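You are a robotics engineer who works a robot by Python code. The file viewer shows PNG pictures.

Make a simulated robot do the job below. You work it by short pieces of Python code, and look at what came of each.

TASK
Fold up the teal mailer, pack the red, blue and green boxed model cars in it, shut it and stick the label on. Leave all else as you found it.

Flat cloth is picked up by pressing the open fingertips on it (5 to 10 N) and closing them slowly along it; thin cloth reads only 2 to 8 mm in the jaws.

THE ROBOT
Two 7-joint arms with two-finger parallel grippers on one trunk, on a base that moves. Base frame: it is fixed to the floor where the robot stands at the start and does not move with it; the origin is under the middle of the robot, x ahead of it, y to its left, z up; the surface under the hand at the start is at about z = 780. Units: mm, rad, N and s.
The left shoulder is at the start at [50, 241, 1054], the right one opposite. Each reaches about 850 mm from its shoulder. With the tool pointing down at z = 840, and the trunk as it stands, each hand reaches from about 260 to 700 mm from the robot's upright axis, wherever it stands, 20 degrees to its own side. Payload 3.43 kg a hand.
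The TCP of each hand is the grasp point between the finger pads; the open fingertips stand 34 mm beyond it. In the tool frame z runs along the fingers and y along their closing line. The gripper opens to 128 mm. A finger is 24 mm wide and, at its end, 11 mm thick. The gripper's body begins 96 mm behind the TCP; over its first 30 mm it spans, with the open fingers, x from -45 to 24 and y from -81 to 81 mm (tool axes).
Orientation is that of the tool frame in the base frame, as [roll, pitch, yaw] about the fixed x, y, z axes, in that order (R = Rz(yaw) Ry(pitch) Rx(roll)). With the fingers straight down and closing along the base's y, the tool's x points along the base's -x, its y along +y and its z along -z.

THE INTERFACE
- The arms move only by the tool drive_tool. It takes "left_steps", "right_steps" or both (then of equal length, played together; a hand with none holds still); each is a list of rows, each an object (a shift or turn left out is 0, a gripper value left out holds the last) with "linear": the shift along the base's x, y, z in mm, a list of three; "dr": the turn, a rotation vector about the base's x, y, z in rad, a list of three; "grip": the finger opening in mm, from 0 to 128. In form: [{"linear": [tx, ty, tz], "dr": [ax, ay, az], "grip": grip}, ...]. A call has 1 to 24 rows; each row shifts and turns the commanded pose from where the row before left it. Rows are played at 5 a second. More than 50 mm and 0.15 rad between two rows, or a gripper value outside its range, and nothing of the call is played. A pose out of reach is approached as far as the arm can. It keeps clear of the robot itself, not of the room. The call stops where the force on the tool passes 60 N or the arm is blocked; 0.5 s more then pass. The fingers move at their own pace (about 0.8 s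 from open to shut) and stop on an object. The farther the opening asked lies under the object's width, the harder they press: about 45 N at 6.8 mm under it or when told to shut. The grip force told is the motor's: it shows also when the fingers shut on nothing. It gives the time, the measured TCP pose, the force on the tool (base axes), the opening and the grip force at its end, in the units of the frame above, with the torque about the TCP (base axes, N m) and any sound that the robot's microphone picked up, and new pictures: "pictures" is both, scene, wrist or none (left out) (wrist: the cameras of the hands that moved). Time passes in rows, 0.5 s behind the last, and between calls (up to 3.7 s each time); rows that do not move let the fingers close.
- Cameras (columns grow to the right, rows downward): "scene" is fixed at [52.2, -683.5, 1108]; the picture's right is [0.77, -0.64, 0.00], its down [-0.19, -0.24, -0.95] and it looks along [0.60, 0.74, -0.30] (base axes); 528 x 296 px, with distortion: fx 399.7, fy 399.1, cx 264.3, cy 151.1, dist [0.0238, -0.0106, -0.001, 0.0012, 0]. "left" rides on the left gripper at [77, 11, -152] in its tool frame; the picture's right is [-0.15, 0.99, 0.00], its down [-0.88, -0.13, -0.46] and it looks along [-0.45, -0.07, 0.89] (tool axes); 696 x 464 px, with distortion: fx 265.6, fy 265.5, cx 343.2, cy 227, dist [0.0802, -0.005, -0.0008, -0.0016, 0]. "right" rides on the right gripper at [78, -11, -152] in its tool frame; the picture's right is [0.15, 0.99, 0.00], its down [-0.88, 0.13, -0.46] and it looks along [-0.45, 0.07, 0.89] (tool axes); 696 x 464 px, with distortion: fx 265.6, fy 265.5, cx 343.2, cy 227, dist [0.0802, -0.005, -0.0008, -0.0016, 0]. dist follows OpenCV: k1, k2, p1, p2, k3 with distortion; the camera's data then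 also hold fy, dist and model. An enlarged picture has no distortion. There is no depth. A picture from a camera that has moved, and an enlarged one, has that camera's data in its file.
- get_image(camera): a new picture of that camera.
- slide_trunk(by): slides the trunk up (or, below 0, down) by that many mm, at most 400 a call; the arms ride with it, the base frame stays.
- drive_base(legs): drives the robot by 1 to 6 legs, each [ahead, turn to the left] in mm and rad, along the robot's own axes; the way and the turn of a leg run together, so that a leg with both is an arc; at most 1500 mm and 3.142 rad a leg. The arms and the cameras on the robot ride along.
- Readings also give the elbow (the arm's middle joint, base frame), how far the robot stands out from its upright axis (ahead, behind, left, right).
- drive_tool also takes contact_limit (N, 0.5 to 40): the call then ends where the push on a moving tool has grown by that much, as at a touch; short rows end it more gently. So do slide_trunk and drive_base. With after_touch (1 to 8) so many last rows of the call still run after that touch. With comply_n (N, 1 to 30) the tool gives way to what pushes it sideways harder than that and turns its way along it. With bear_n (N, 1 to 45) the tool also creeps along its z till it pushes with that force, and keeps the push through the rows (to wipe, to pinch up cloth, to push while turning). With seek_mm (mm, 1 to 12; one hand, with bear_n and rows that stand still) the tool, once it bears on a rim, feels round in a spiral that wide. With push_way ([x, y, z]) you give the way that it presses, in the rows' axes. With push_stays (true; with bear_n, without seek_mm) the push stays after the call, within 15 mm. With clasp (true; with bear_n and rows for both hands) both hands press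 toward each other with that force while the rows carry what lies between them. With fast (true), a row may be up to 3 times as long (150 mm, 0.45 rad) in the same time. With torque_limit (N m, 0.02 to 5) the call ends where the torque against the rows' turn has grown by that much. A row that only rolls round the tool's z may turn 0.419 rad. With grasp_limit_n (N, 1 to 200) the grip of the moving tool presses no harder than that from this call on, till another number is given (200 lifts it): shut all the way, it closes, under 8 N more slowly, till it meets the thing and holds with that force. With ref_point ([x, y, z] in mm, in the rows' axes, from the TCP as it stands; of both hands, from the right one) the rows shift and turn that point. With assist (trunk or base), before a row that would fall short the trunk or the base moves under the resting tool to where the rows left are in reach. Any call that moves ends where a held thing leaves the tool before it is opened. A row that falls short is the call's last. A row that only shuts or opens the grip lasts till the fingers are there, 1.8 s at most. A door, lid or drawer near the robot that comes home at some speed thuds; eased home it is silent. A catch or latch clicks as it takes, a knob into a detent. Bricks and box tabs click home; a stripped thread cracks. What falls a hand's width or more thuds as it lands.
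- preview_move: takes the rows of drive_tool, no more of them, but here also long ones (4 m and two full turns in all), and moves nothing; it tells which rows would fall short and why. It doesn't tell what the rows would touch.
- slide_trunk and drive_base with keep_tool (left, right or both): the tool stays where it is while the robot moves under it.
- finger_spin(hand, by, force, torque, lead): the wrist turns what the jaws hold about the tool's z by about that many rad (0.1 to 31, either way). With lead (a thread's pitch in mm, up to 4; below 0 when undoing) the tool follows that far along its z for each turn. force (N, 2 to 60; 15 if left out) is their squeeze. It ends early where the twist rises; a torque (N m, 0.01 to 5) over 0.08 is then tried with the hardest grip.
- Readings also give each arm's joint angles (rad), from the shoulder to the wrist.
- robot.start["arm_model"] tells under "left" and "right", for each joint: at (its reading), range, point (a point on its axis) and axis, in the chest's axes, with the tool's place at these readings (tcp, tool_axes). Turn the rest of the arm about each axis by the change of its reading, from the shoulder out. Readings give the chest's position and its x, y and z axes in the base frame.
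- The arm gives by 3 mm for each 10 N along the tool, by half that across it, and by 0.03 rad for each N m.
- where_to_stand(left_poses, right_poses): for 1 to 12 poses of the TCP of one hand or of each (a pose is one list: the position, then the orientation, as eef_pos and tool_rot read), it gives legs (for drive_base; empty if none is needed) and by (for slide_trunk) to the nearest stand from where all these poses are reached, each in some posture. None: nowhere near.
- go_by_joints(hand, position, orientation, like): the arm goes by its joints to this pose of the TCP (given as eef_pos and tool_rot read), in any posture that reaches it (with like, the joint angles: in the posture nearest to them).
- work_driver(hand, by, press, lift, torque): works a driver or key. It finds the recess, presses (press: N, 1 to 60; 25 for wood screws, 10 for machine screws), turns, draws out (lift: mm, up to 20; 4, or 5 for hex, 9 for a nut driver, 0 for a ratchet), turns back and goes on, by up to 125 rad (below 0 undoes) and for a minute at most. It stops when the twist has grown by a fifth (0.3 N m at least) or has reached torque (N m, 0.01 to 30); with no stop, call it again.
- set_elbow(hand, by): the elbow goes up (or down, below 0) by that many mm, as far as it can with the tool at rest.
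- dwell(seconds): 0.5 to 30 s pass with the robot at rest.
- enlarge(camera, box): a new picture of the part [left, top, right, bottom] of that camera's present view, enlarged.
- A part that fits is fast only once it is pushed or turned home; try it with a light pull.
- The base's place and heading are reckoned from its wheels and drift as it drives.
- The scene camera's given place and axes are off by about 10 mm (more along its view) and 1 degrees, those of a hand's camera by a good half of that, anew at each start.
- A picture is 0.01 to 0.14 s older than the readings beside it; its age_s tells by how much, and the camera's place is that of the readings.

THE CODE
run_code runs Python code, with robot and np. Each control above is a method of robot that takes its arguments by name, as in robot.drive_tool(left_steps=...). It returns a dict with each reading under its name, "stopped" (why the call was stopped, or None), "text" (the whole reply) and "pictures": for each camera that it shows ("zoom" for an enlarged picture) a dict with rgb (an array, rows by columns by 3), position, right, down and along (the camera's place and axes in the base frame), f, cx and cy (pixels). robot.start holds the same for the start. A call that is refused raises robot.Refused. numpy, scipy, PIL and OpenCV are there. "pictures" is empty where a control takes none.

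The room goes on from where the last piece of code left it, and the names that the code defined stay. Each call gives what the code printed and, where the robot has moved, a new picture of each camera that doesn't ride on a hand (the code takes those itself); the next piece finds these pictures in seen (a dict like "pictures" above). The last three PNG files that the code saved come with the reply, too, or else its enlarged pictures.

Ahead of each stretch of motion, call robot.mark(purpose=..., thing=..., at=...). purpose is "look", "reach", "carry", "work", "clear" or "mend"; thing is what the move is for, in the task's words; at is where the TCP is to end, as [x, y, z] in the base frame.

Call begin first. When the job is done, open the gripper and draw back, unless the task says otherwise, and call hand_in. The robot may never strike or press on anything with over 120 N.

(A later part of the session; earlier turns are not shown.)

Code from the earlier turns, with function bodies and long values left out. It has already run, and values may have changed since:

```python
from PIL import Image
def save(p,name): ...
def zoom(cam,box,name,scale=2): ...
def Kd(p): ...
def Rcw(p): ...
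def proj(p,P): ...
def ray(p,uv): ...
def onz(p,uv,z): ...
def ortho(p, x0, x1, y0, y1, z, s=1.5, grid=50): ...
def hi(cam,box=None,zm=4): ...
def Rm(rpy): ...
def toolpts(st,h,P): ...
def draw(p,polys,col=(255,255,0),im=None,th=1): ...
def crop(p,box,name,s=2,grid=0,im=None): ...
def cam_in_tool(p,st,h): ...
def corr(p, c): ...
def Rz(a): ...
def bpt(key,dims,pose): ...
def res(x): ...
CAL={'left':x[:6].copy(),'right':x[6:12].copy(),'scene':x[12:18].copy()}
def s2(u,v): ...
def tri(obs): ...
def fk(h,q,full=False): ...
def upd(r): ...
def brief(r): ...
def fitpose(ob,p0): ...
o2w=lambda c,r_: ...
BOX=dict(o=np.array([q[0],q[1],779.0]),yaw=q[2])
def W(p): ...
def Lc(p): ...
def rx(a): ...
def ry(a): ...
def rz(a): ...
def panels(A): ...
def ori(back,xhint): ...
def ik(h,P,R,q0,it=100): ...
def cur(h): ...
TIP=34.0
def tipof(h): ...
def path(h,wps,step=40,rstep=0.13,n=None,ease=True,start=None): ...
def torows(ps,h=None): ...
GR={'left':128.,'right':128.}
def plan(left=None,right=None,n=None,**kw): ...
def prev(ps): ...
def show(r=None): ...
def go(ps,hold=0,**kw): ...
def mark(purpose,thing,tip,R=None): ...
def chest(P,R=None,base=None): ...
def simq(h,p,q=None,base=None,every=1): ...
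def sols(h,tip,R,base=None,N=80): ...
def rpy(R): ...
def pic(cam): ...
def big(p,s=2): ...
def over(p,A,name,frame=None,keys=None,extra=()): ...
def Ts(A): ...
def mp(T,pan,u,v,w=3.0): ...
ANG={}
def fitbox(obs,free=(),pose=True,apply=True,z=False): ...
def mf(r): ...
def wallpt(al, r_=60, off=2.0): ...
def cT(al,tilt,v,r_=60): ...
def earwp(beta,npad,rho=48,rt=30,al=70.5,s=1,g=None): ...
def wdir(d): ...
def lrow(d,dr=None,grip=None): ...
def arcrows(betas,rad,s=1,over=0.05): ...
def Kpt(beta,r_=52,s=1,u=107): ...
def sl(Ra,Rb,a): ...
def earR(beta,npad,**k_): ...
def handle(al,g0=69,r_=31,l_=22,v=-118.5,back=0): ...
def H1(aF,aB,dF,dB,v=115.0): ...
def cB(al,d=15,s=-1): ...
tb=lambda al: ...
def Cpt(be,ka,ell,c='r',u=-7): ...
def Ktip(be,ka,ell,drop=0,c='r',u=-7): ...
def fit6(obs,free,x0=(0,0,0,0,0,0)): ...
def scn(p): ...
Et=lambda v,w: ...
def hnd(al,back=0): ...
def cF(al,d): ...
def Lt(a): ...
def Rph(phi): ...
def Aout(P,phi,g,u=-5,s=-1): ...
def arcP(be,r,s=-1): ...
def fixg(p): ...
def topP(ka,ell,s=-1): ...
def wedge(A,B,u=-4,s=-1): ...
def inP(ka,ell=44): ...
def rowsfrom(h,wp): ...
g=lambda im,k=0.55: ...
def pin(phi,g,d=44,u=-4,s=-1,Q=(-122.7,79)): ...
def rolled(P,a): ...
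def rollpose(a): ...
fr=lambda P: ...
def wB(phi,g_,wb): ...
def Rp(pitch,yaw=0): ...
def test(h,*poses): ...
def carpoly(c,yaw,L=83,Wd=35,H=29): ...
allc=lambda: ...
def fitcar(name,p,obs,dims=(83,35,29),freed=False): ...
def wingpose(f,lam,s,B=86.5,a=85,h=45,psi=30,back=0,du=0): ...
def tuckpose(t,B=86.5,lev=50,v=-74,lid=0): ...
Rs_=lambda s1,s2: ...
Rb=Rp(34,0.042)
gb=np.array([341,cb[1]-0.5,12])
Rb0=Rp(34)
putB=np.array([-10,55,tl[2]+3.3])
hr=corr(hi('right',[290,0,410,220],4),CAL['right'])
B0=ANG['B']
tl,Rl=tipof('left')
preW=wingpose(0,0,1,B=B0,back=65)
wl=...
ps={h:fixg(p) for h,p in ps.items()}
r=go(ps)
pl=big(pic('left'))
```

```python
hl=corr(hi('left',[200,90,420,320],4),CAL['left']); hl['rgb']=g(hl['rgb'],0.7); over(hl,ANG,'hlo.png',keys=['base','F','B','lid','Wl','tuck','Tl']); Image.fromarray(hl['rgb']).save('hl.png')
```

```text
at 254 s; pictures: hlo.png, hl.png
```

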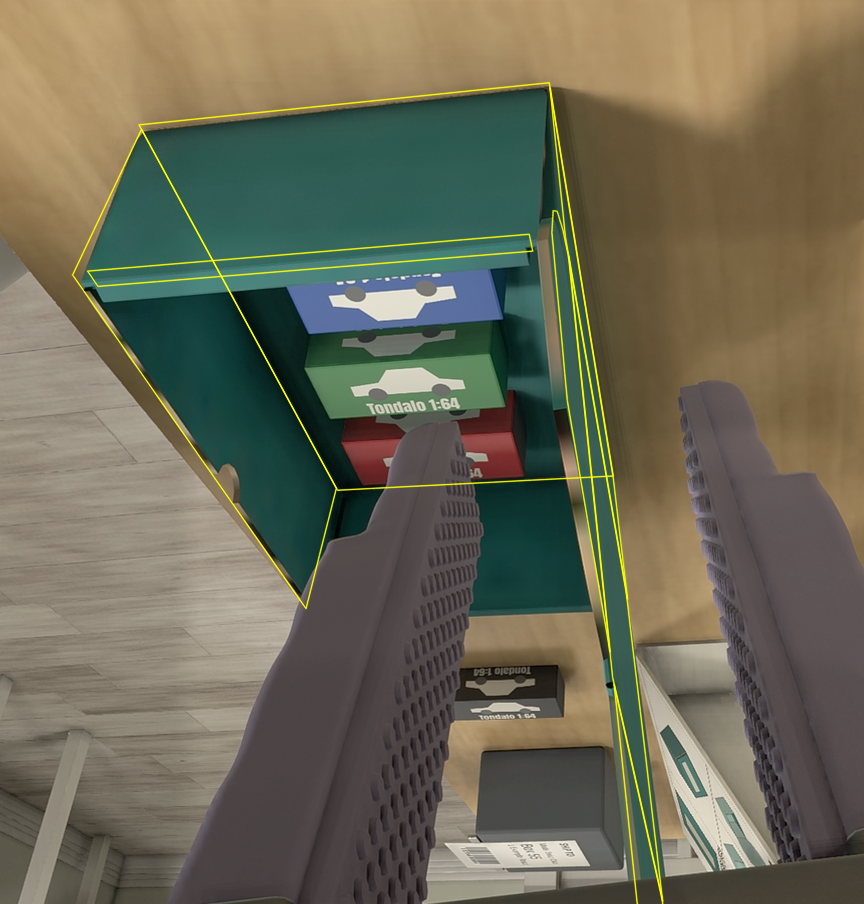

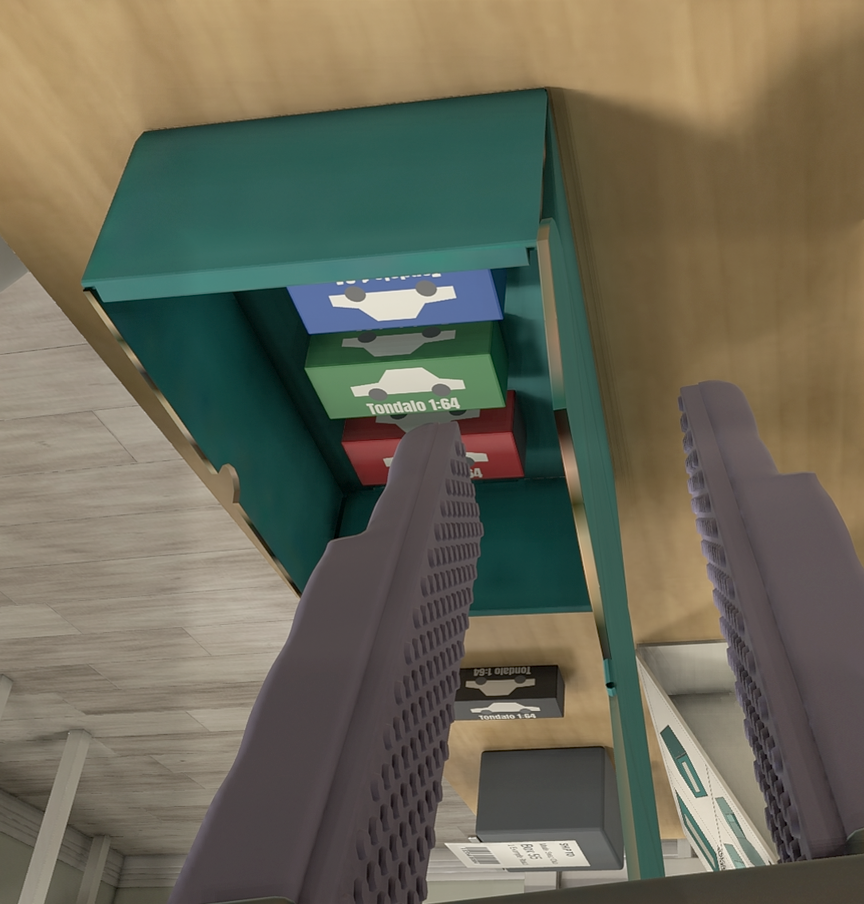

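```python
def wL(f,lam,back=0,du=0): p,R=wingpose(f,lam,1,B=85.0,back=back,du=du); return p+[-1,0,0],R
gT=tuckpose(0,B=B0); gW=wL(0,0)
mark('reach','tuck flap of the lid',gT[0],gT[1])
ps=plan(left=[(wL(0,0,30)[0],gW[1],28),(gW[0],gW[1],16)],right=[(tuckpose(0,B=B0,v=-112)[0],gT[1],30),(gT[0],gT[1],16)],n=4); ps={h:fixg(p) for h,p in ps.items()}
r=go(ps)
r=upd(robot.drive_tool(left_steps=[{'grip':0}],right_steps=[{'grip':0}],grasp_limit_n=30)); GR.update(left=0,right=0); show(r)
pl=pic('left'); pr=pic('right'); Image.fromarray(g(np.hstack([pl['rgb'],pr['rgb']]),0.7)).save('l.png')
```

```text
t 255.1 stopped: None
["left joints allow a turn about the tool's z of: [2.094, -4.014]", "right joints allow a turn about the tool's z of: [1.745, -5.236]", 'stops so far: 1, the hardest at 76 N']
left tip [ 91.4 156.1 164.4] back [0.08 0.5  0.86] x [-0.04  0.86 -0.5 ] F [-0.6 -0.1 -0.2] M [ 0.03 -0.02  0.02] op 19.4 0.0 q [ 1.64  0.52 -1.26  1.17  1.97 -1.66 -0.86]
right tip [107.6 -73.8 279.8] back [ 0. -1. -0.] x [-0.11  0.   -0.99] F [-0.9  0.2 -0.3] M [ 0.01  0.02 -0.03] op 21.1 0.2 q [ 1.74  0.98 -1.82  1.34  0.15  1.18  1.59]
t 256.8 stopped: None
["left joints allow a turn about the tool's z of: [2.094, -4.014]", "right joints allow a turn about the tool's z of: [1.745, -5.236]", 'stops so far: 1, the hardest at 76 N']
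left tip [ 91.7 156.  164.3] back [0.07 0.5  0.86] x [-0.05  0.87 -0.5 ] F [0.6 0.1 0.3] M [0.13 0.13 0.08] op 1.8 27.7 q [ 1.64  0.52 -1.26  1.17  1.97 -1.66 -0.86]
right tip [107.1 -73.9 279.7] back [ 0.01 -1.   -0.  ] x [-0.1   0.   -0.99] F [-1.4  1.3 -0.1] M [0.15 0.09 0.28] op 2.1 27.8 q [ 1.77  0.98 -1.86  1.33  0.18  1.19  1.57]
at 257 s; pictures: scene, l.png
```

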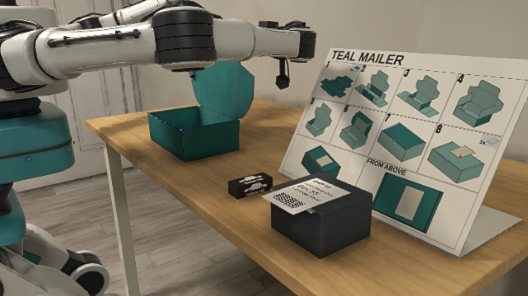

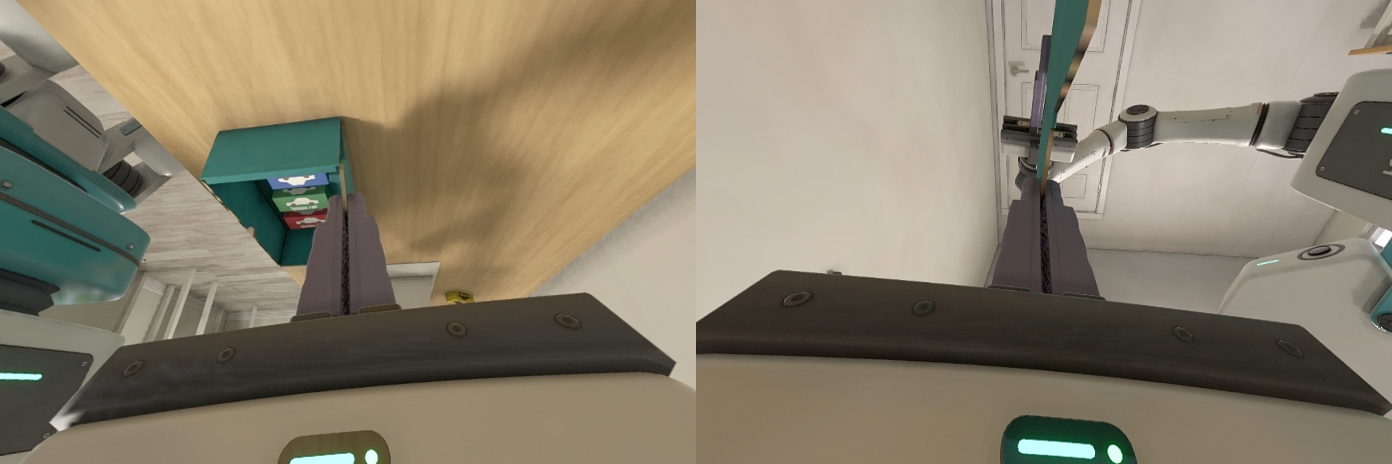

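```python
def tp(t): p,R=tuckpose(t,B=B0); return (p-TIP*R[:,2],R,0)
ts=np.r_[0,np.cumsum([3.5,6.5]+[8.2]*13+[5.4,3])]; print(ts[-1])
e=tuckpose(ts[-1],B=B0); mark('work','tuck flap of the lid',e[0],e[1])
ps={'right':[tp(t) for t in ts]}; prev(ps)
r=go(ps)
pl=pic('left'); pr=pic('right'); Image.fromarray(g(np.hstack([pl['rgb'],pr['rgb']]),0.7)).save('l.png')
z=zoom('scene',[110,30,310,180],'s.png',2)
```

```text
125.00000000000003
{'right': 17} every row is in reach
t 260.6 stopped: None
["right joints allow a turn about the tool's z of: [4.014, -3.142]", 'stops so far: 1, the hardest at 76 N']
left tip [ 92.1 156.3 164.4] back [0.07 0.5  0.86] x [-0.05  0.86 -0.5 ] F [2.2 1.3 0.8] M [ 0.07 -0.12  0.18] op 1.8 28.1 q [ 1.63  0.53 -1.26  1.18  1.96 -1.65 -0.86]
right tip [ 57.  -74.6 204.6] back [ 0.02 -1.   -0.  ] x [0.88 0.01 0.48] F [-2.6 -0.7 -0.1] M [0.08 0.17 0.45] op 2.1 27.8 q [ 1.32  1.12 -1.44  1.55 -0.05  1.11 -0.62]
at 261 s; pictures: scene, l.png, s.png
```

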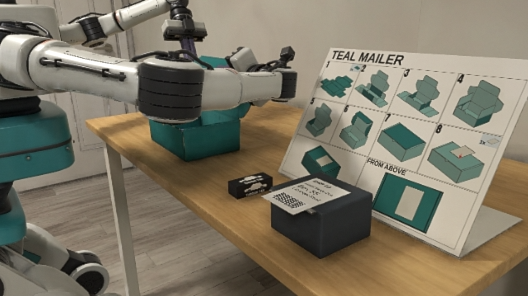

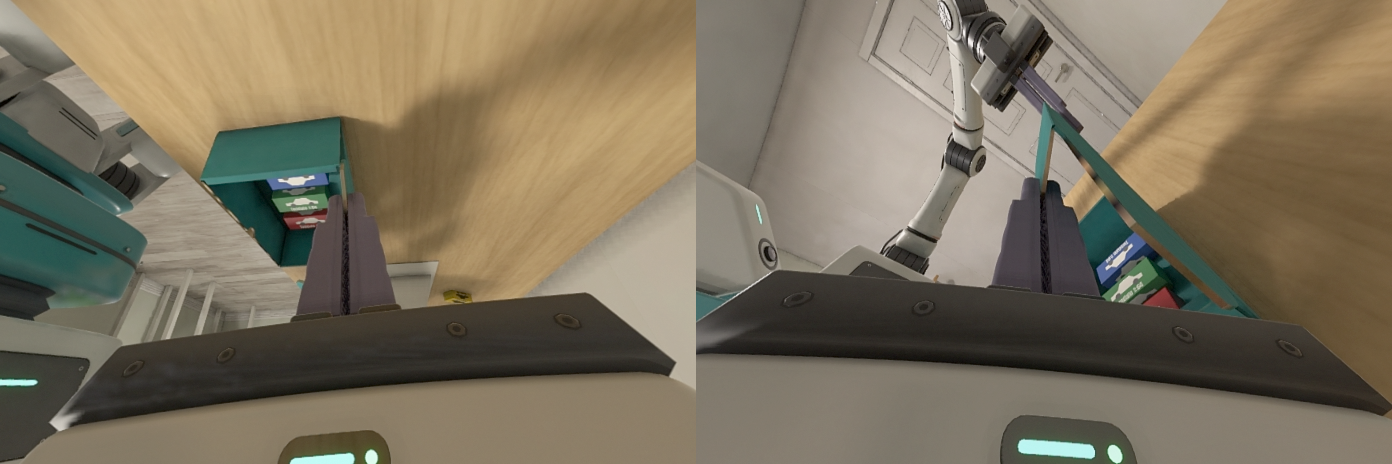

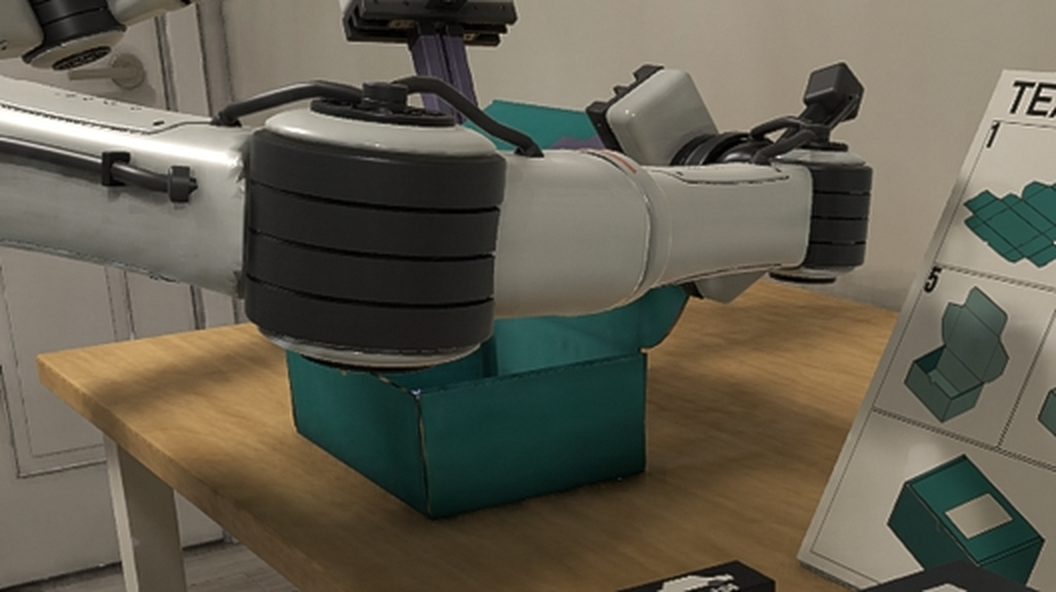

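```python
ts=125-np.r_[0,np.cumsum([5.5]+[8.3]*5+[7,4])]; print(ts[-1])
e=tuckpose(ts[-1],B=B0); mark('work','tuck flap of the lid',e[0],e[1])
r=go({'right':[tp(t) for t in ts]})
mark('clear','tuck flap of the lid',e[0]+[0,-65,0],e[1])
r=upd(robot.drive_tool(right_steps=[{'grip':26}])); GR['right']=26; show(r)
def wR(f,lam,back=0,du=0): return wingpose(f,lam,-1,B=B0,back=back,du=du)
preW=wR(0,0,65); tr,R0=tipof('right')
wr=[(tr+[0,-52,0],R0,26),((72,-182,256),sl(R0,preW[1],0.5),32),((97,-196,238),sl(R0,preW[1],0.92),36),(preW[0],preW[1],36)]
ps=plan(right=wr,step=44,rstep=0.145); ps={h:fixg(p) for h,p in ps.items()}; prev(ps); q=simq('right',ps['right'],every=4)
for b in ps['right']: print((b[0]+TIP*b[1][:,2]).round(0),(b[0]+b[1]@[78,-11,-152]).round(0),(b[0]+b[1]@[0,81,-96]).round(0),(b[0]+b[1]@[0,-81,-96]).round(0))
pr=big(pic('right')); over(pr,dict(ANG,tuck=63),'r.png',keys=['lid','tuck','Wr'])
```

```text
67.0
t 262.6 stopped: None
["right joints allow a turn about the tool's z of: [2.967, -4.189]", 'stops so far: 1, the hardest at 76 N']
left tip [ 92.  155.8 164.3] back [0.07 0.5  0.86] x [-0.04  0.86 -0.5 ] F [2.2 1.3 0.2] M [ 0.02 -0.03  0.13] op 1.8 28.1 q [ 1.64  0.52 -1.26  1.17  1.97 -1.66 -0.86]
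right tip [ 57.3 -75.6 254.5] back [ 0.01 -1.    0.  ] x [ 0.87  0.01 -0.49] F [-2.2 -1.1  0.1] M [0.11 0.08 0.28] op 2.1 28.1 q [ 1.57  1.14 -1.63  1.58  0.03  1.09  0.44]
t 263.3 stopped: None
["right joints allow a turn about the tool's z of: [2.967, -4.189]", 'stops so far: 1, the hardest at 76 N']
left tip [ 91.7 155.9 165.2] back [0.07 0.5  0.86] x [-0.04  0.86 -0.5 ] F [0.1 1.1 0.4] M [-0.16 -0.04  0.04] op 1.8 27.6 q [ 1.64  0.52 -1.26  1.18  1.97 -1.66 -0.86]
right tip [ 58.  -75.2 253.7] back [ 0.   -1.    0.01] x [ 0.88  0.   -0.48] F [ 0.3 -1.1  0.5] M [-0.    0.02  0.  ] op 26.1 0.0 q [ 1.58  1.14 -1.63  1.58  0.03  1.08  0.44]
{'right': 18} every row is in reach
0 [ 1.57  1.15 -1.63  1.58  0.03  1.08  0.44] 0.0 [ 196. -515.   -1.]
4 [ 1.61  1.09 -1.6   1.23 -0.09  1.51  0.27] 0.0 [ 211. -507.    6.]
8 [ 1.71  0.86 -1.56  0.85 -0.33  1.88 -0.1 ] 0.0 [ 266. -462.   31.]
12 [ 2.01  0.67 -2.08  0.68 -0.26  1.97 -0.71] 0.0 [ 284. -420.   99.]
16 [ 2.14  0.7  -2.09  0.88 -0.52  1.79 -1.1 ] 0.0 [ 265. -427.  125.]
18 [ 2.18  0.75 -2.09  1.08 -0.63  1.63 -1.19] 0.0 [ 251. -440.  128.]
[ 58. -75. 254.] [ 133. -261.  227.] [  20. -206.  184.] [  98. -205.  326.]
[  58. -102.  254.] [ 133. -288.  227.] [  20. -233.  184.] [  98. -232.  326.]
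[  58. -131.  254.] [ 137. -316.  231.] [  24. -263.  184.] [  98. -259.  328.]
[  59. -143.  254.] [ 152. -323.  247.] [  42. -280.  186.] [  98. -266.  337.]
[  60. -153.  254.] [ 164. -326.  265.] [  60. -292.  190.] [  98. -270.  346.]
[  61. -161.  255.] [ 175. -325.  283.] [  78. -302.  196.] [  96. -272.  354.]
[  63. -167.  255.] [ 184. -322.  302.] [  95. -308.  204.] [  94. -272.  362.]
[  66. -172.  255.] [ 190. -317.  322.] [ 112. -312.  214.] [  91. -271.  369.]
[  68. -177.  256.] [ 194. -310.  341.] [ 128. -314.  225.] [  87. -270.  376.]
[  70. -180.  256.] [ 194. -301.  360.] [ 143. -314.  238.] [  82. -268.  381.]
[  73. -183.  256.] [ 192. -292.  377.] [ 156. -312.  251.] [  77. -266.  385.]
[  76. -186.  255.] [ 188. -283.  393.] [ 167. -309.  264.] [  71. -265.  387.]
[  80. -189.  254.] [ 182. -273.  406.] [ 177. -305.  277.] [  65. -264.  387.]
[  84. -192.  251.] [ 174. -264.  418.] [ 186. -300.  290.] [  59. -263.  385.]
[  88. -194.  248.] [ 163. -254.  426.] [ 192. -293.  302.] [  54. -262.  381.]
[  92. -195.  244.] [ 151. -244.  431.] [ 196. -285.  313.] [  48. -262.  375.]
[  96. -196.  239.] [ 136. -235.  434.] [ 197. -276.  322.] [  42. -261.  367.]
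[  99. -192.  229.] [ 120. -222.  428.] [ 195. -263.  326.] [  35. -257.  353.]
[ 101. -188.  220.] [ 110. -213.  420.] [ 193. -252.  324.] [  32. -252.  340.]
at 263 s; pictures: scene, r.png
```

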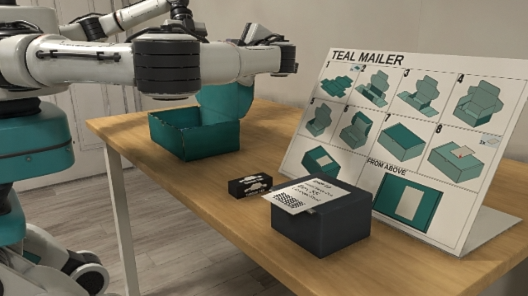

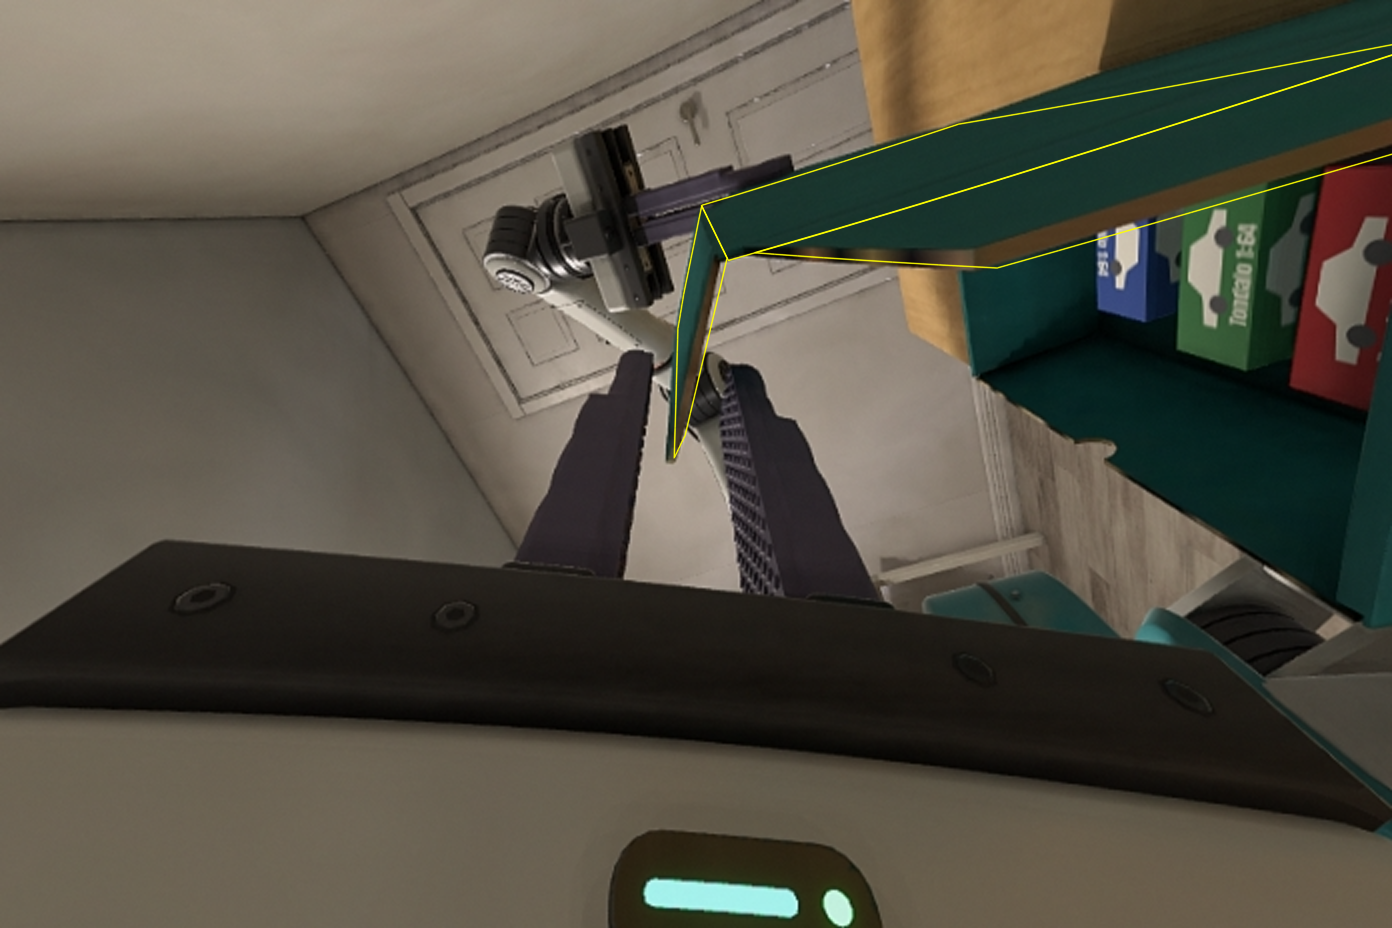

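```python
ANG['tuck']=61
mark('reach','right wing of the lid',preW[0],preW[1])
r=go(ps)
hr=corr(hi('right',[250,100,470,330],4),CAL['right']); hr['rgb']=g(hr['rgb'],0.7); over(hr,ANG,'r.png',keys=['lid','tuck','Wr','base'])
z=zoom('scene',[110,30,310,180],'s.png',2)
```

```text
t 267.5 stopped: None
["right joints allow a turn about the tool's z of: [4.363, -1.92]", 'stops so far: 1, the hardest at 76 N']
left tip [ 91.8 156.3 165.2] back [0.07 0.5  0.86] x [-0.04  0.86 -0.5 ] F [-0.3  1.1  0. ] M [0.09 0.03 0.01] op 1.8 28.0 q [ 1.64  0.52 -1.26  1.18  1.96 -1.66 -0.86]
right tip [ 100.3 -187.6  221.3] back [ 0.09 -0.5   0.86] x [0.05 0.87 0.49] F [-0.   0.9 -0.2] M [0.01 0.02 0.01] op 35.7 0.1 q [ 2.    0.79 -1.74  1.07 -0.84  1.73 -1.09]
at 268 s; pictures: scene, r.png, s.png
```

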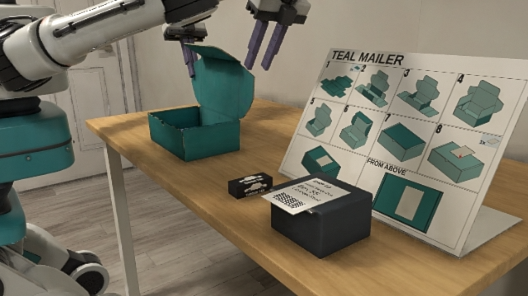

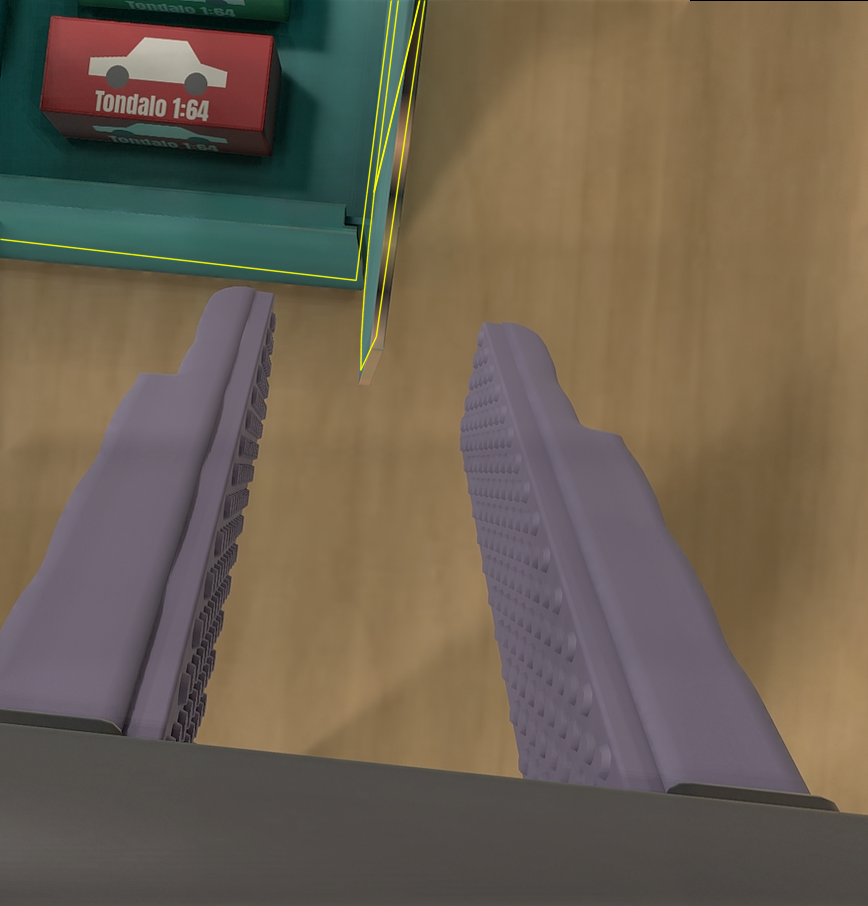

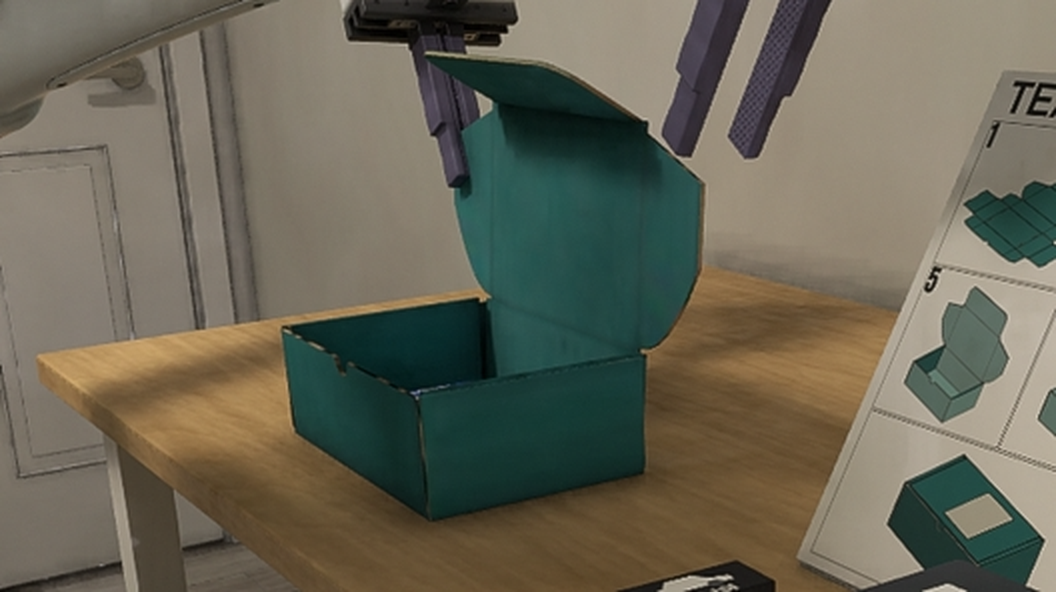

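```python
BOX['o']=W([0,-1.8,0])
gW=wR(0,0); gW=(gW[0]+[0.6,0,0],gW[1])
mark('reach','right wing of the lid',gW[0],gW[1])
ps=plan(right=[(wR(0,0,30)[0],gW[1],28),(gW[0],gW[1],16)],n=4); ps={h:fixg(p) for h,p in ps.items()}
r=go(ps)
r=upd(robot.drive_tool(right_steps=[{'grip':0}],grasp_limit_n=30)); GR['right']=0; show(r)
H0={h:tipof(h) for h in('left','right')}; BW=84.7
def both(f,lam,du):
    out={}
    for h,c in(('left','Wl'),('right','Wr')):
        Ra,ta=Ts(dict(ANG,B=BW,lid=0,Wl=0,Wr=0))[c]; Rb_,tb=Ts(dict(ANG,B=BW,lid=lam,Wl=f,Wr=f))[c]
        Rd=Rb_@Ra.T; t,R=H0[h]; t2=Rd@(t-ta)+tb+[du,0,0]; R2=Rd@R; out[h]=(t2-TIP*R2[:,2],R2,0)
    return out
def seqps(seq): L=[both(*s_) for s_ in seq]; return {h:[x[h] for x in L] for h in('left','right')}
for du in (100,170):
    s1=[(f,0,du*0.3*max(0,(f-40)/53)**1.5) for f in np.linspace(0,93,13)]
    s2=[(93,l,du*(0.3+0.7*l/50)) for l in np.linspace(0,50,9)[1:]]
    ps=seqps(s1+s2); prev(ps)
for h in ps: simq(h,ps[h],every=4)
```

```text
t 268.8 stopped: None
["right joints allow a turn about the tool's z of: [4.363, -2.094]", 'stops so far: 1, the hardest at 76 N']
left tip [ 91.9 158.  165.2] back [0.07 0.5  0.86] x [-0.04  0.86 -0.5 ] F [ 0.2 -0.2  0.5] M [0.02 0.   0.03] op 1.8 28.0 q [ 1.63  0.53 -1.26  1.18  1.96 -1.65 -0.86]
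right tip [  97.2 -155.3  163.3] back [ 0.09 -0.51  0.86] x [0.06 0.86 0.5 ] F [-0.1 -0.2  0.4] M [-0.02  0.01  0.02] op 18.1 0.1 q [ 1.92  0.83 -1.77  1.25 -0.85  1.54 -1.04]
t 269.6 stopped: None
["right joints allow a turn about the tool's z of: [4.363, -2.094]", 'stops so far: 1, the hardest at 76 N']
left tip [ 91.2 158.1 165.1] back [0.08 0.5  0.86] x [-0.05  0.86 -0.5 ] F [ 0.2 -0.8  0.2] M [-0.11  0.22  0.07] op 1.8 28.2 q [ 1.63  0.52 -1.26  1.17  1.97 -1.66 -0.86]
right tip [  97.4 -155.   163.2] back [ 0.09 -0.5   0.86] x [0.06 0.86 0.5 ] F [-0.5  0.6 -0.4] M [-0.04 -0.27  0.06] op 2.1 30.3 q [ 1.92  0.84 -1.77  1.26 -0.86  1.54 -1.04]
{'left': 20, 'right': 20} every row is in reach
{'left': 20, 'right': 20} right hand would fall short: row 20 (row 20: joint 3, 5 at its end (1 is at the shoulder); short by 5.0 mm and 0.035 rad; another posture of the arm reaches the last pose; with assist the robot looks for a place from which the rows are in reach)
0 [ 1.64  0.52 -1.26  1.16  1.97 -1.66 -0.87] 0.0 [328. 377.  24.]
4 [ 1.69  0.7  -1.32  1.65  1.82 -1.42 -0.09] 0.0 [296. 427.  34.]
8 [ 1.81  0.62 -1.43  1.83  1.58 -1.42  0.7 ] 0.0 [305. 406.  66.]
12 [ 1.9   0.32 -1.54  1.62  1.47 -1.57  1.28] 0.0 [334. 321.  97.]
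16 [ 1.85  0.38 -1.72  1.97  0.92 -1.45  1.67] 0.0 [334. 339.  80.]
20 [ 1.68  0.31 -2.01  1.98  0.2  -1.52  2.02] 0.0 [350. 317.  24.]
0 [ 1.92  0.83 -1.77  1.24 -0.85  1.55 -1.05] 0.0 [ 261. -457.   74.]
4 [ 2.1   1.04 -1.86  1.71 -1.06  1.27 -0.3 ] 0.0 [ 203. -498.   84.]
8 [ 2.26  0.97 -1.96  1.96 -1.33  1.2   0.53] 0.0 [ 202. -487.  114.]
12 [ 2.29  0.65 -2.03  1.85 -1.44  1.28  1.23] 0.0 [ 249. -416.  163.]
16 [ 2.26  0.69 -2.19  2.2  -2.16  1.16  1.79] 0.0 [ 250. -425.  151.]
20 [ 2.    0.52 -2.32  2.19 -2.81  1.44  2.23] 0.06 [ 307. -383.  103.]
at 270 s; pictures: scene
```

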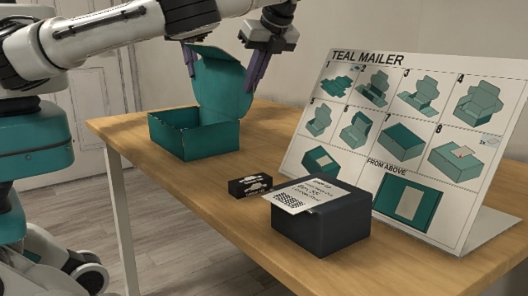

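```python
fs=np.r_[0,np.cumsum([3.6,6.6]+[8.2]*9+[6,3])]; print(fs[-1])
s1=[(f,0,0) for f in fs]
ls=np.cumsum([3,6,7.5,7.5,7.5,7.5,6.5,4.5]); s2=[(93,l,110*(l/50)) for l in ls]; print(ls)
prev(seqps(s1+s2))
ps=seqps(s1); e=ps['left'][-1]; mark('work','wings of the lid',e[0]+TIP*e[1][:,2],e[1])
r=go(ps)
pl=big(pic('left')); pr=big(pic('right')); A_=dict(ANG,Wl=93,Wr=93)
pl['rgb']=g(pl['rgb'],0.75); pr['rgb']=g(pr['rgb'],0.75)
over(pl,A_,'l.png',keys=['base','Tl','Tr','Wl','Wr']); over(pr,A_,'r.png',keys=['base','Tl','Tr','Wl','Wr','tuck'])
z=zoom('scene',[110,30,310,180],'s.png',2)
```

```text
93.00000000000001
[ 3.   9.  16.5 24.  31.5 39.  45.5 50. ]
{'left': 21, 'right': 21} right hand would fall short: row 21 (row 21: joint 3, 5 at its end (1 is at the shoulder); short by 3.0 mm and 0.017 rad; another posture of the arm reaches the last pose; with assist the robot looks for a place from which the rows are in reach)
t 272.6 stopped: None
["left joints allow a turn about the tool's z of: [4.363, -1.571]", "right joints allow a turn about the tool's z of: [1.571, -4.363]", 'stops so far: 1, the hardest at 76 N']
left tip [ 46.8 105.1 169.4] back [-0.42 -0.02  0.91] x [-0.91 -0.04 -0.42] F [ 0.4 -3.4  1.1] M [-0.25  0.05 -0.31] op 1.8 28.3 q [ 1.91  0.37 -1.49  1.82  1.49 -1.64  1.42]
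right tip [  47.5 -112.7  166.8] back [-0.43  0.02  0.9 ] x [ 0.9  -0.05  0.43] F [ 0.9  3.3 -2.9] M [-0.32  0.05  0.34] op 2.2 30.9 q [ 2.36  0.71 -2.    2.05 -1.44  1.32  1.36]
at 273 s; pictures: scene, l.png, r.png, s.png
```

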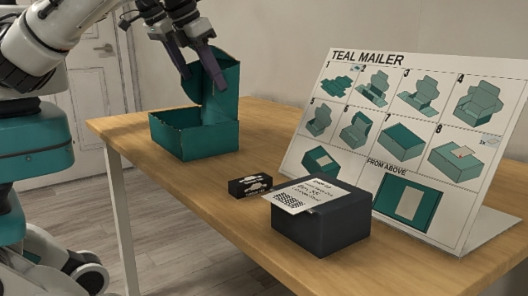

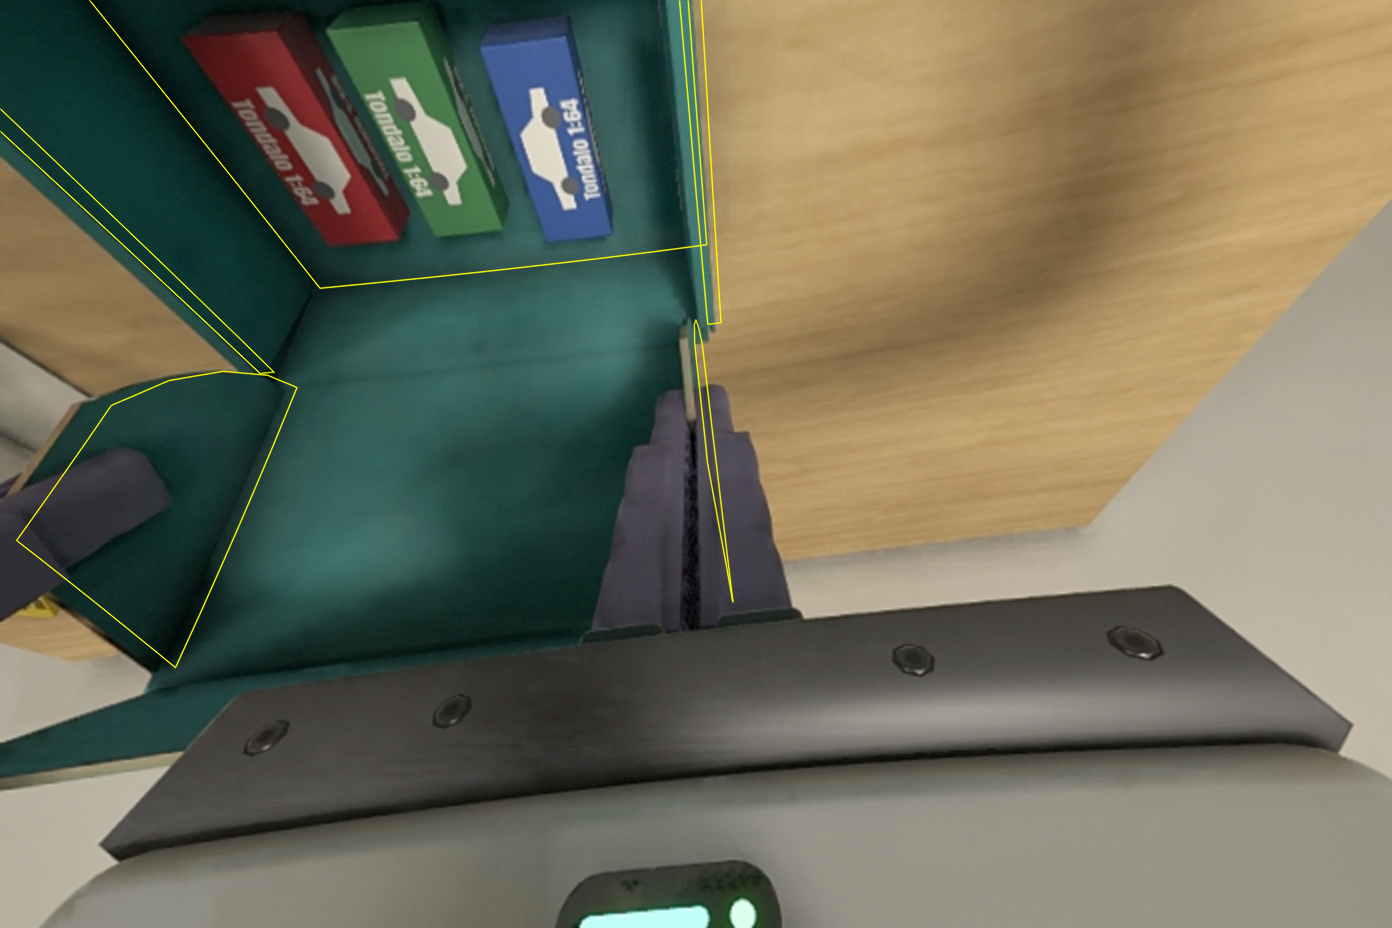

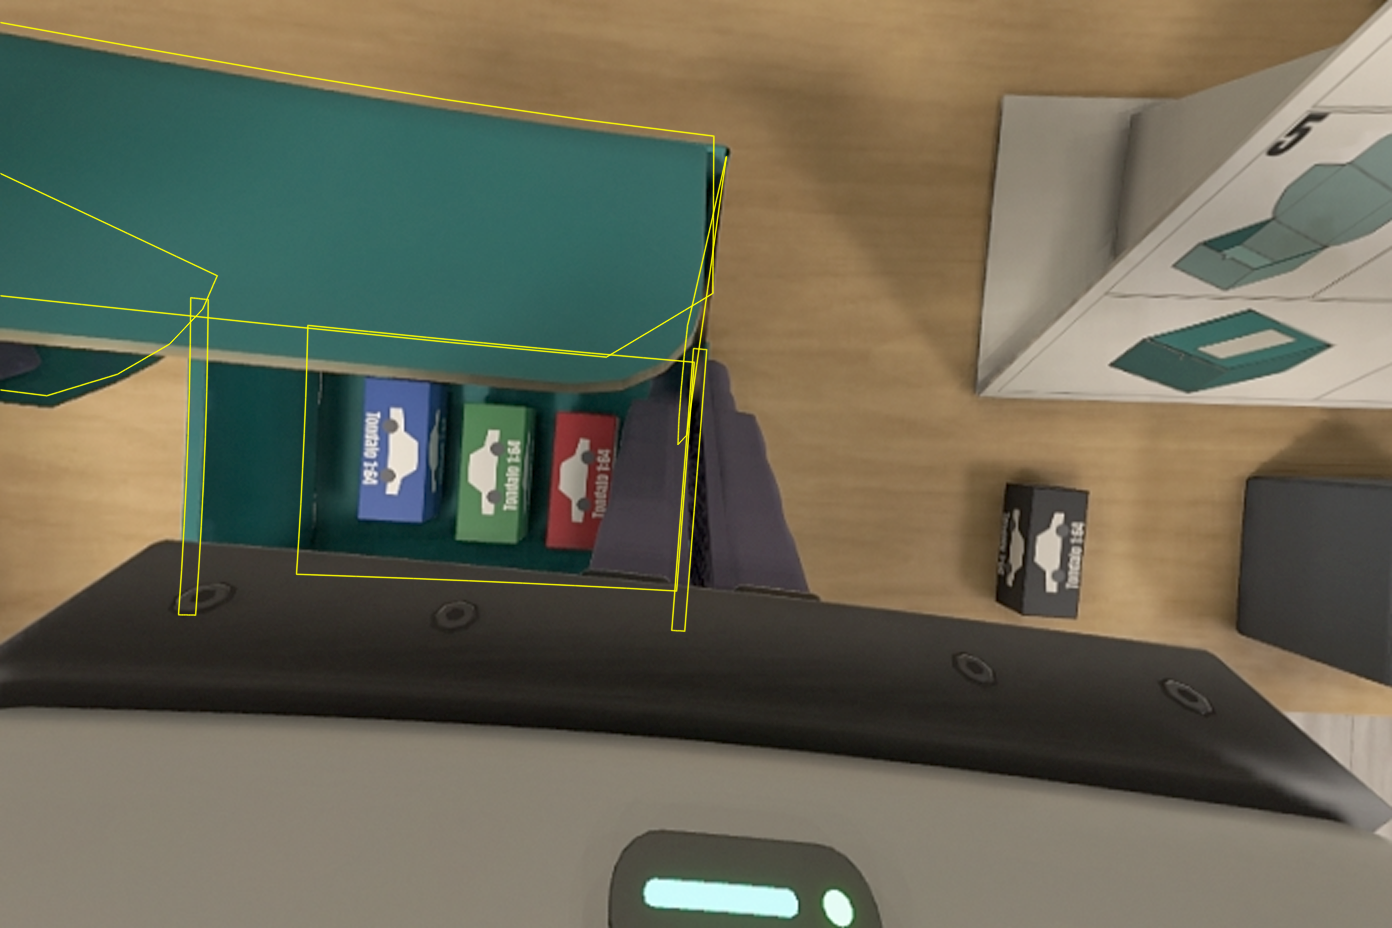

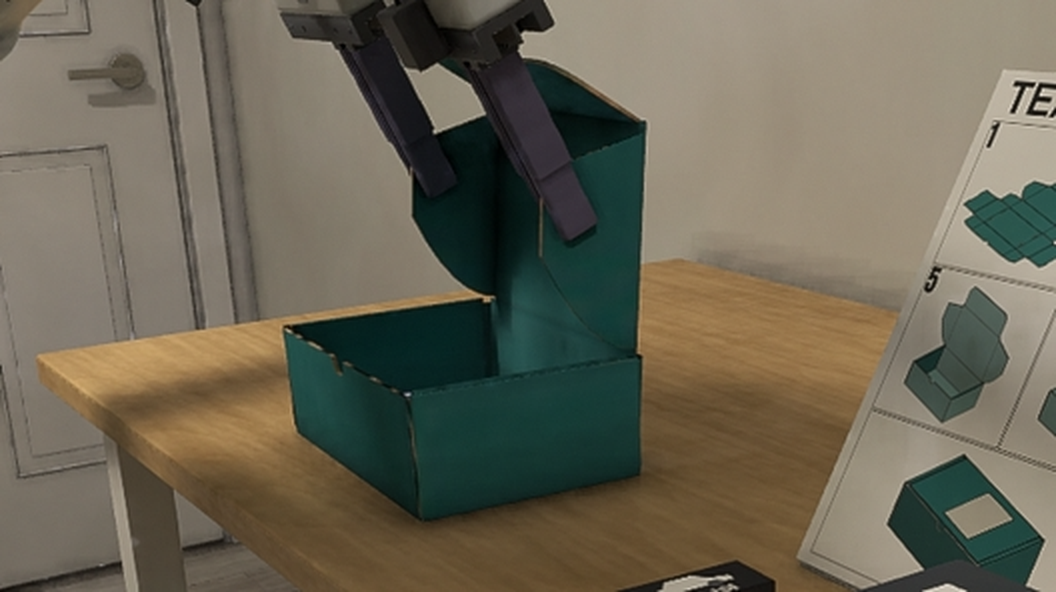

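```python
for du,lm,pw in ((100,50,1),(100,49,0.8),(110,48,0.8),(120,48,0.8),(90,50,0.8)):
    s2=[(93,l*lm/50,du*(l/50)**pw) for l in ls]; print(du,lm,pw,end=' '); prev(seqps([(93,0,0)]+s2))
hl=hi('left',[310,110,390,220],6); Image.fromarray(g(hl['rgb'],0.6)).save('hl.png')
z=zoom('scene',[185,85,245,125],'s.png',2)
```

```text
100 50 1 {'left': 8, 'right': 8} every row is in reach
100 49 0.8 {'left': 8, 'right': 8} every row is in reach
110 48 0.8 {'left': 8, 'right': 8} every row is in reach
120 48 0.8 {'left': 8, 'right': 8} every row is in reach
90 50 0.8 {'left': 8, 'right': 8} every row is in reach
at 273 s; pictures: scene, hl.png, s.png
```

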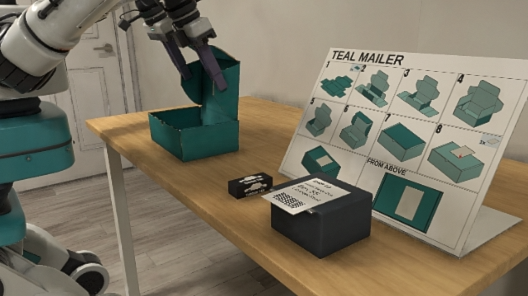

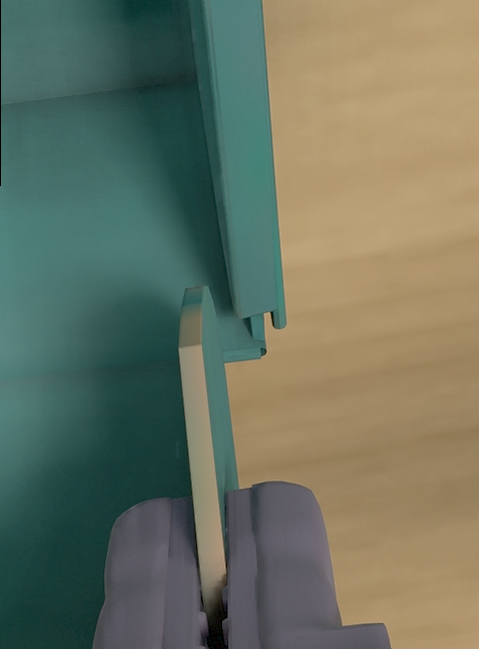

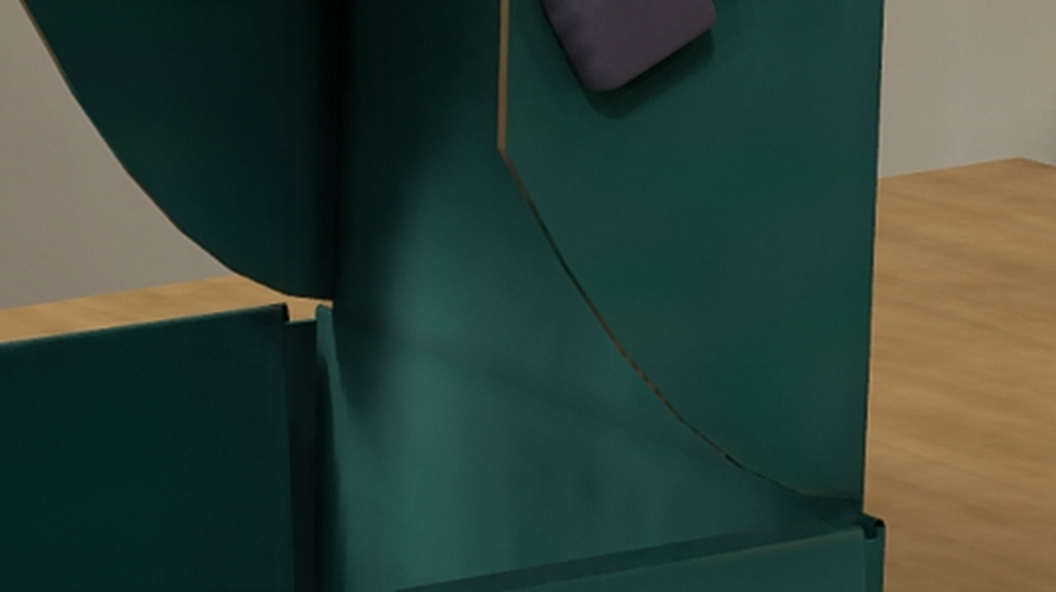

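```python
s2=[(93,l,100*(l/50)) for l in ls]
ps=seqps([(93,0,0)]+s2); e=ps['left'][-1]; mark('work','lid of the mailer',e[0]+TIP*e[1][:,2],e[1])
r=go(ps)
BOX['o']=W([103,-3,0]); ANG.update(B=88,lid=46.5,Wl=93,Wr=93,tuck=63)
pl=big(pic('left')); pr=big(pic('right'))
pl['rgb']=g(pl['rgb'],0.75); pr['rgb']=g(pr['rgb'],0.75)
over(pl,ANG,'l.png',keys=['base','Tl','Tr','F','Sl']); over(pr,ANG,'r.png',keys=['base','Tl','Tr','F','lid','tuck'])
z=zoom('scene',[130,50,290,170],'s.png',2)
```

```text
t 274.7 stopped: None
["left joints allow a turn about the tool's z of: [2.094, -2.269]", "right joints allow a turn about the tool's z of: [0.349, -5.585]", 'stops so far: 1, the hardest at 76 N']
left tip [ 90.4 103.5 107.9] back [-0.96 -0.02  0.26] x [-0.26 -0.05 -0.96] F [-2.4 -0.6  6.7] M [-0.01  0.43 -0.16] op 1.8 27.9 q [ 1.73  0.26 -2.06  2.21  0.24 -1.74  2.14]
right tip [  93.3 -110.6  109.6] back [-0.97  0.02  0.26] x [ 0.26 -0.04  0.96] F [ 1.6  1.9 -4.7] M [-0.47 -0.57 -0.15] op 2.1 30.0 q [ 2.13  0.35 -2.57  2.44 -2.87  1.62  2.57]
at 275 s; pictures: scene, l.png, r.png, s.png
```

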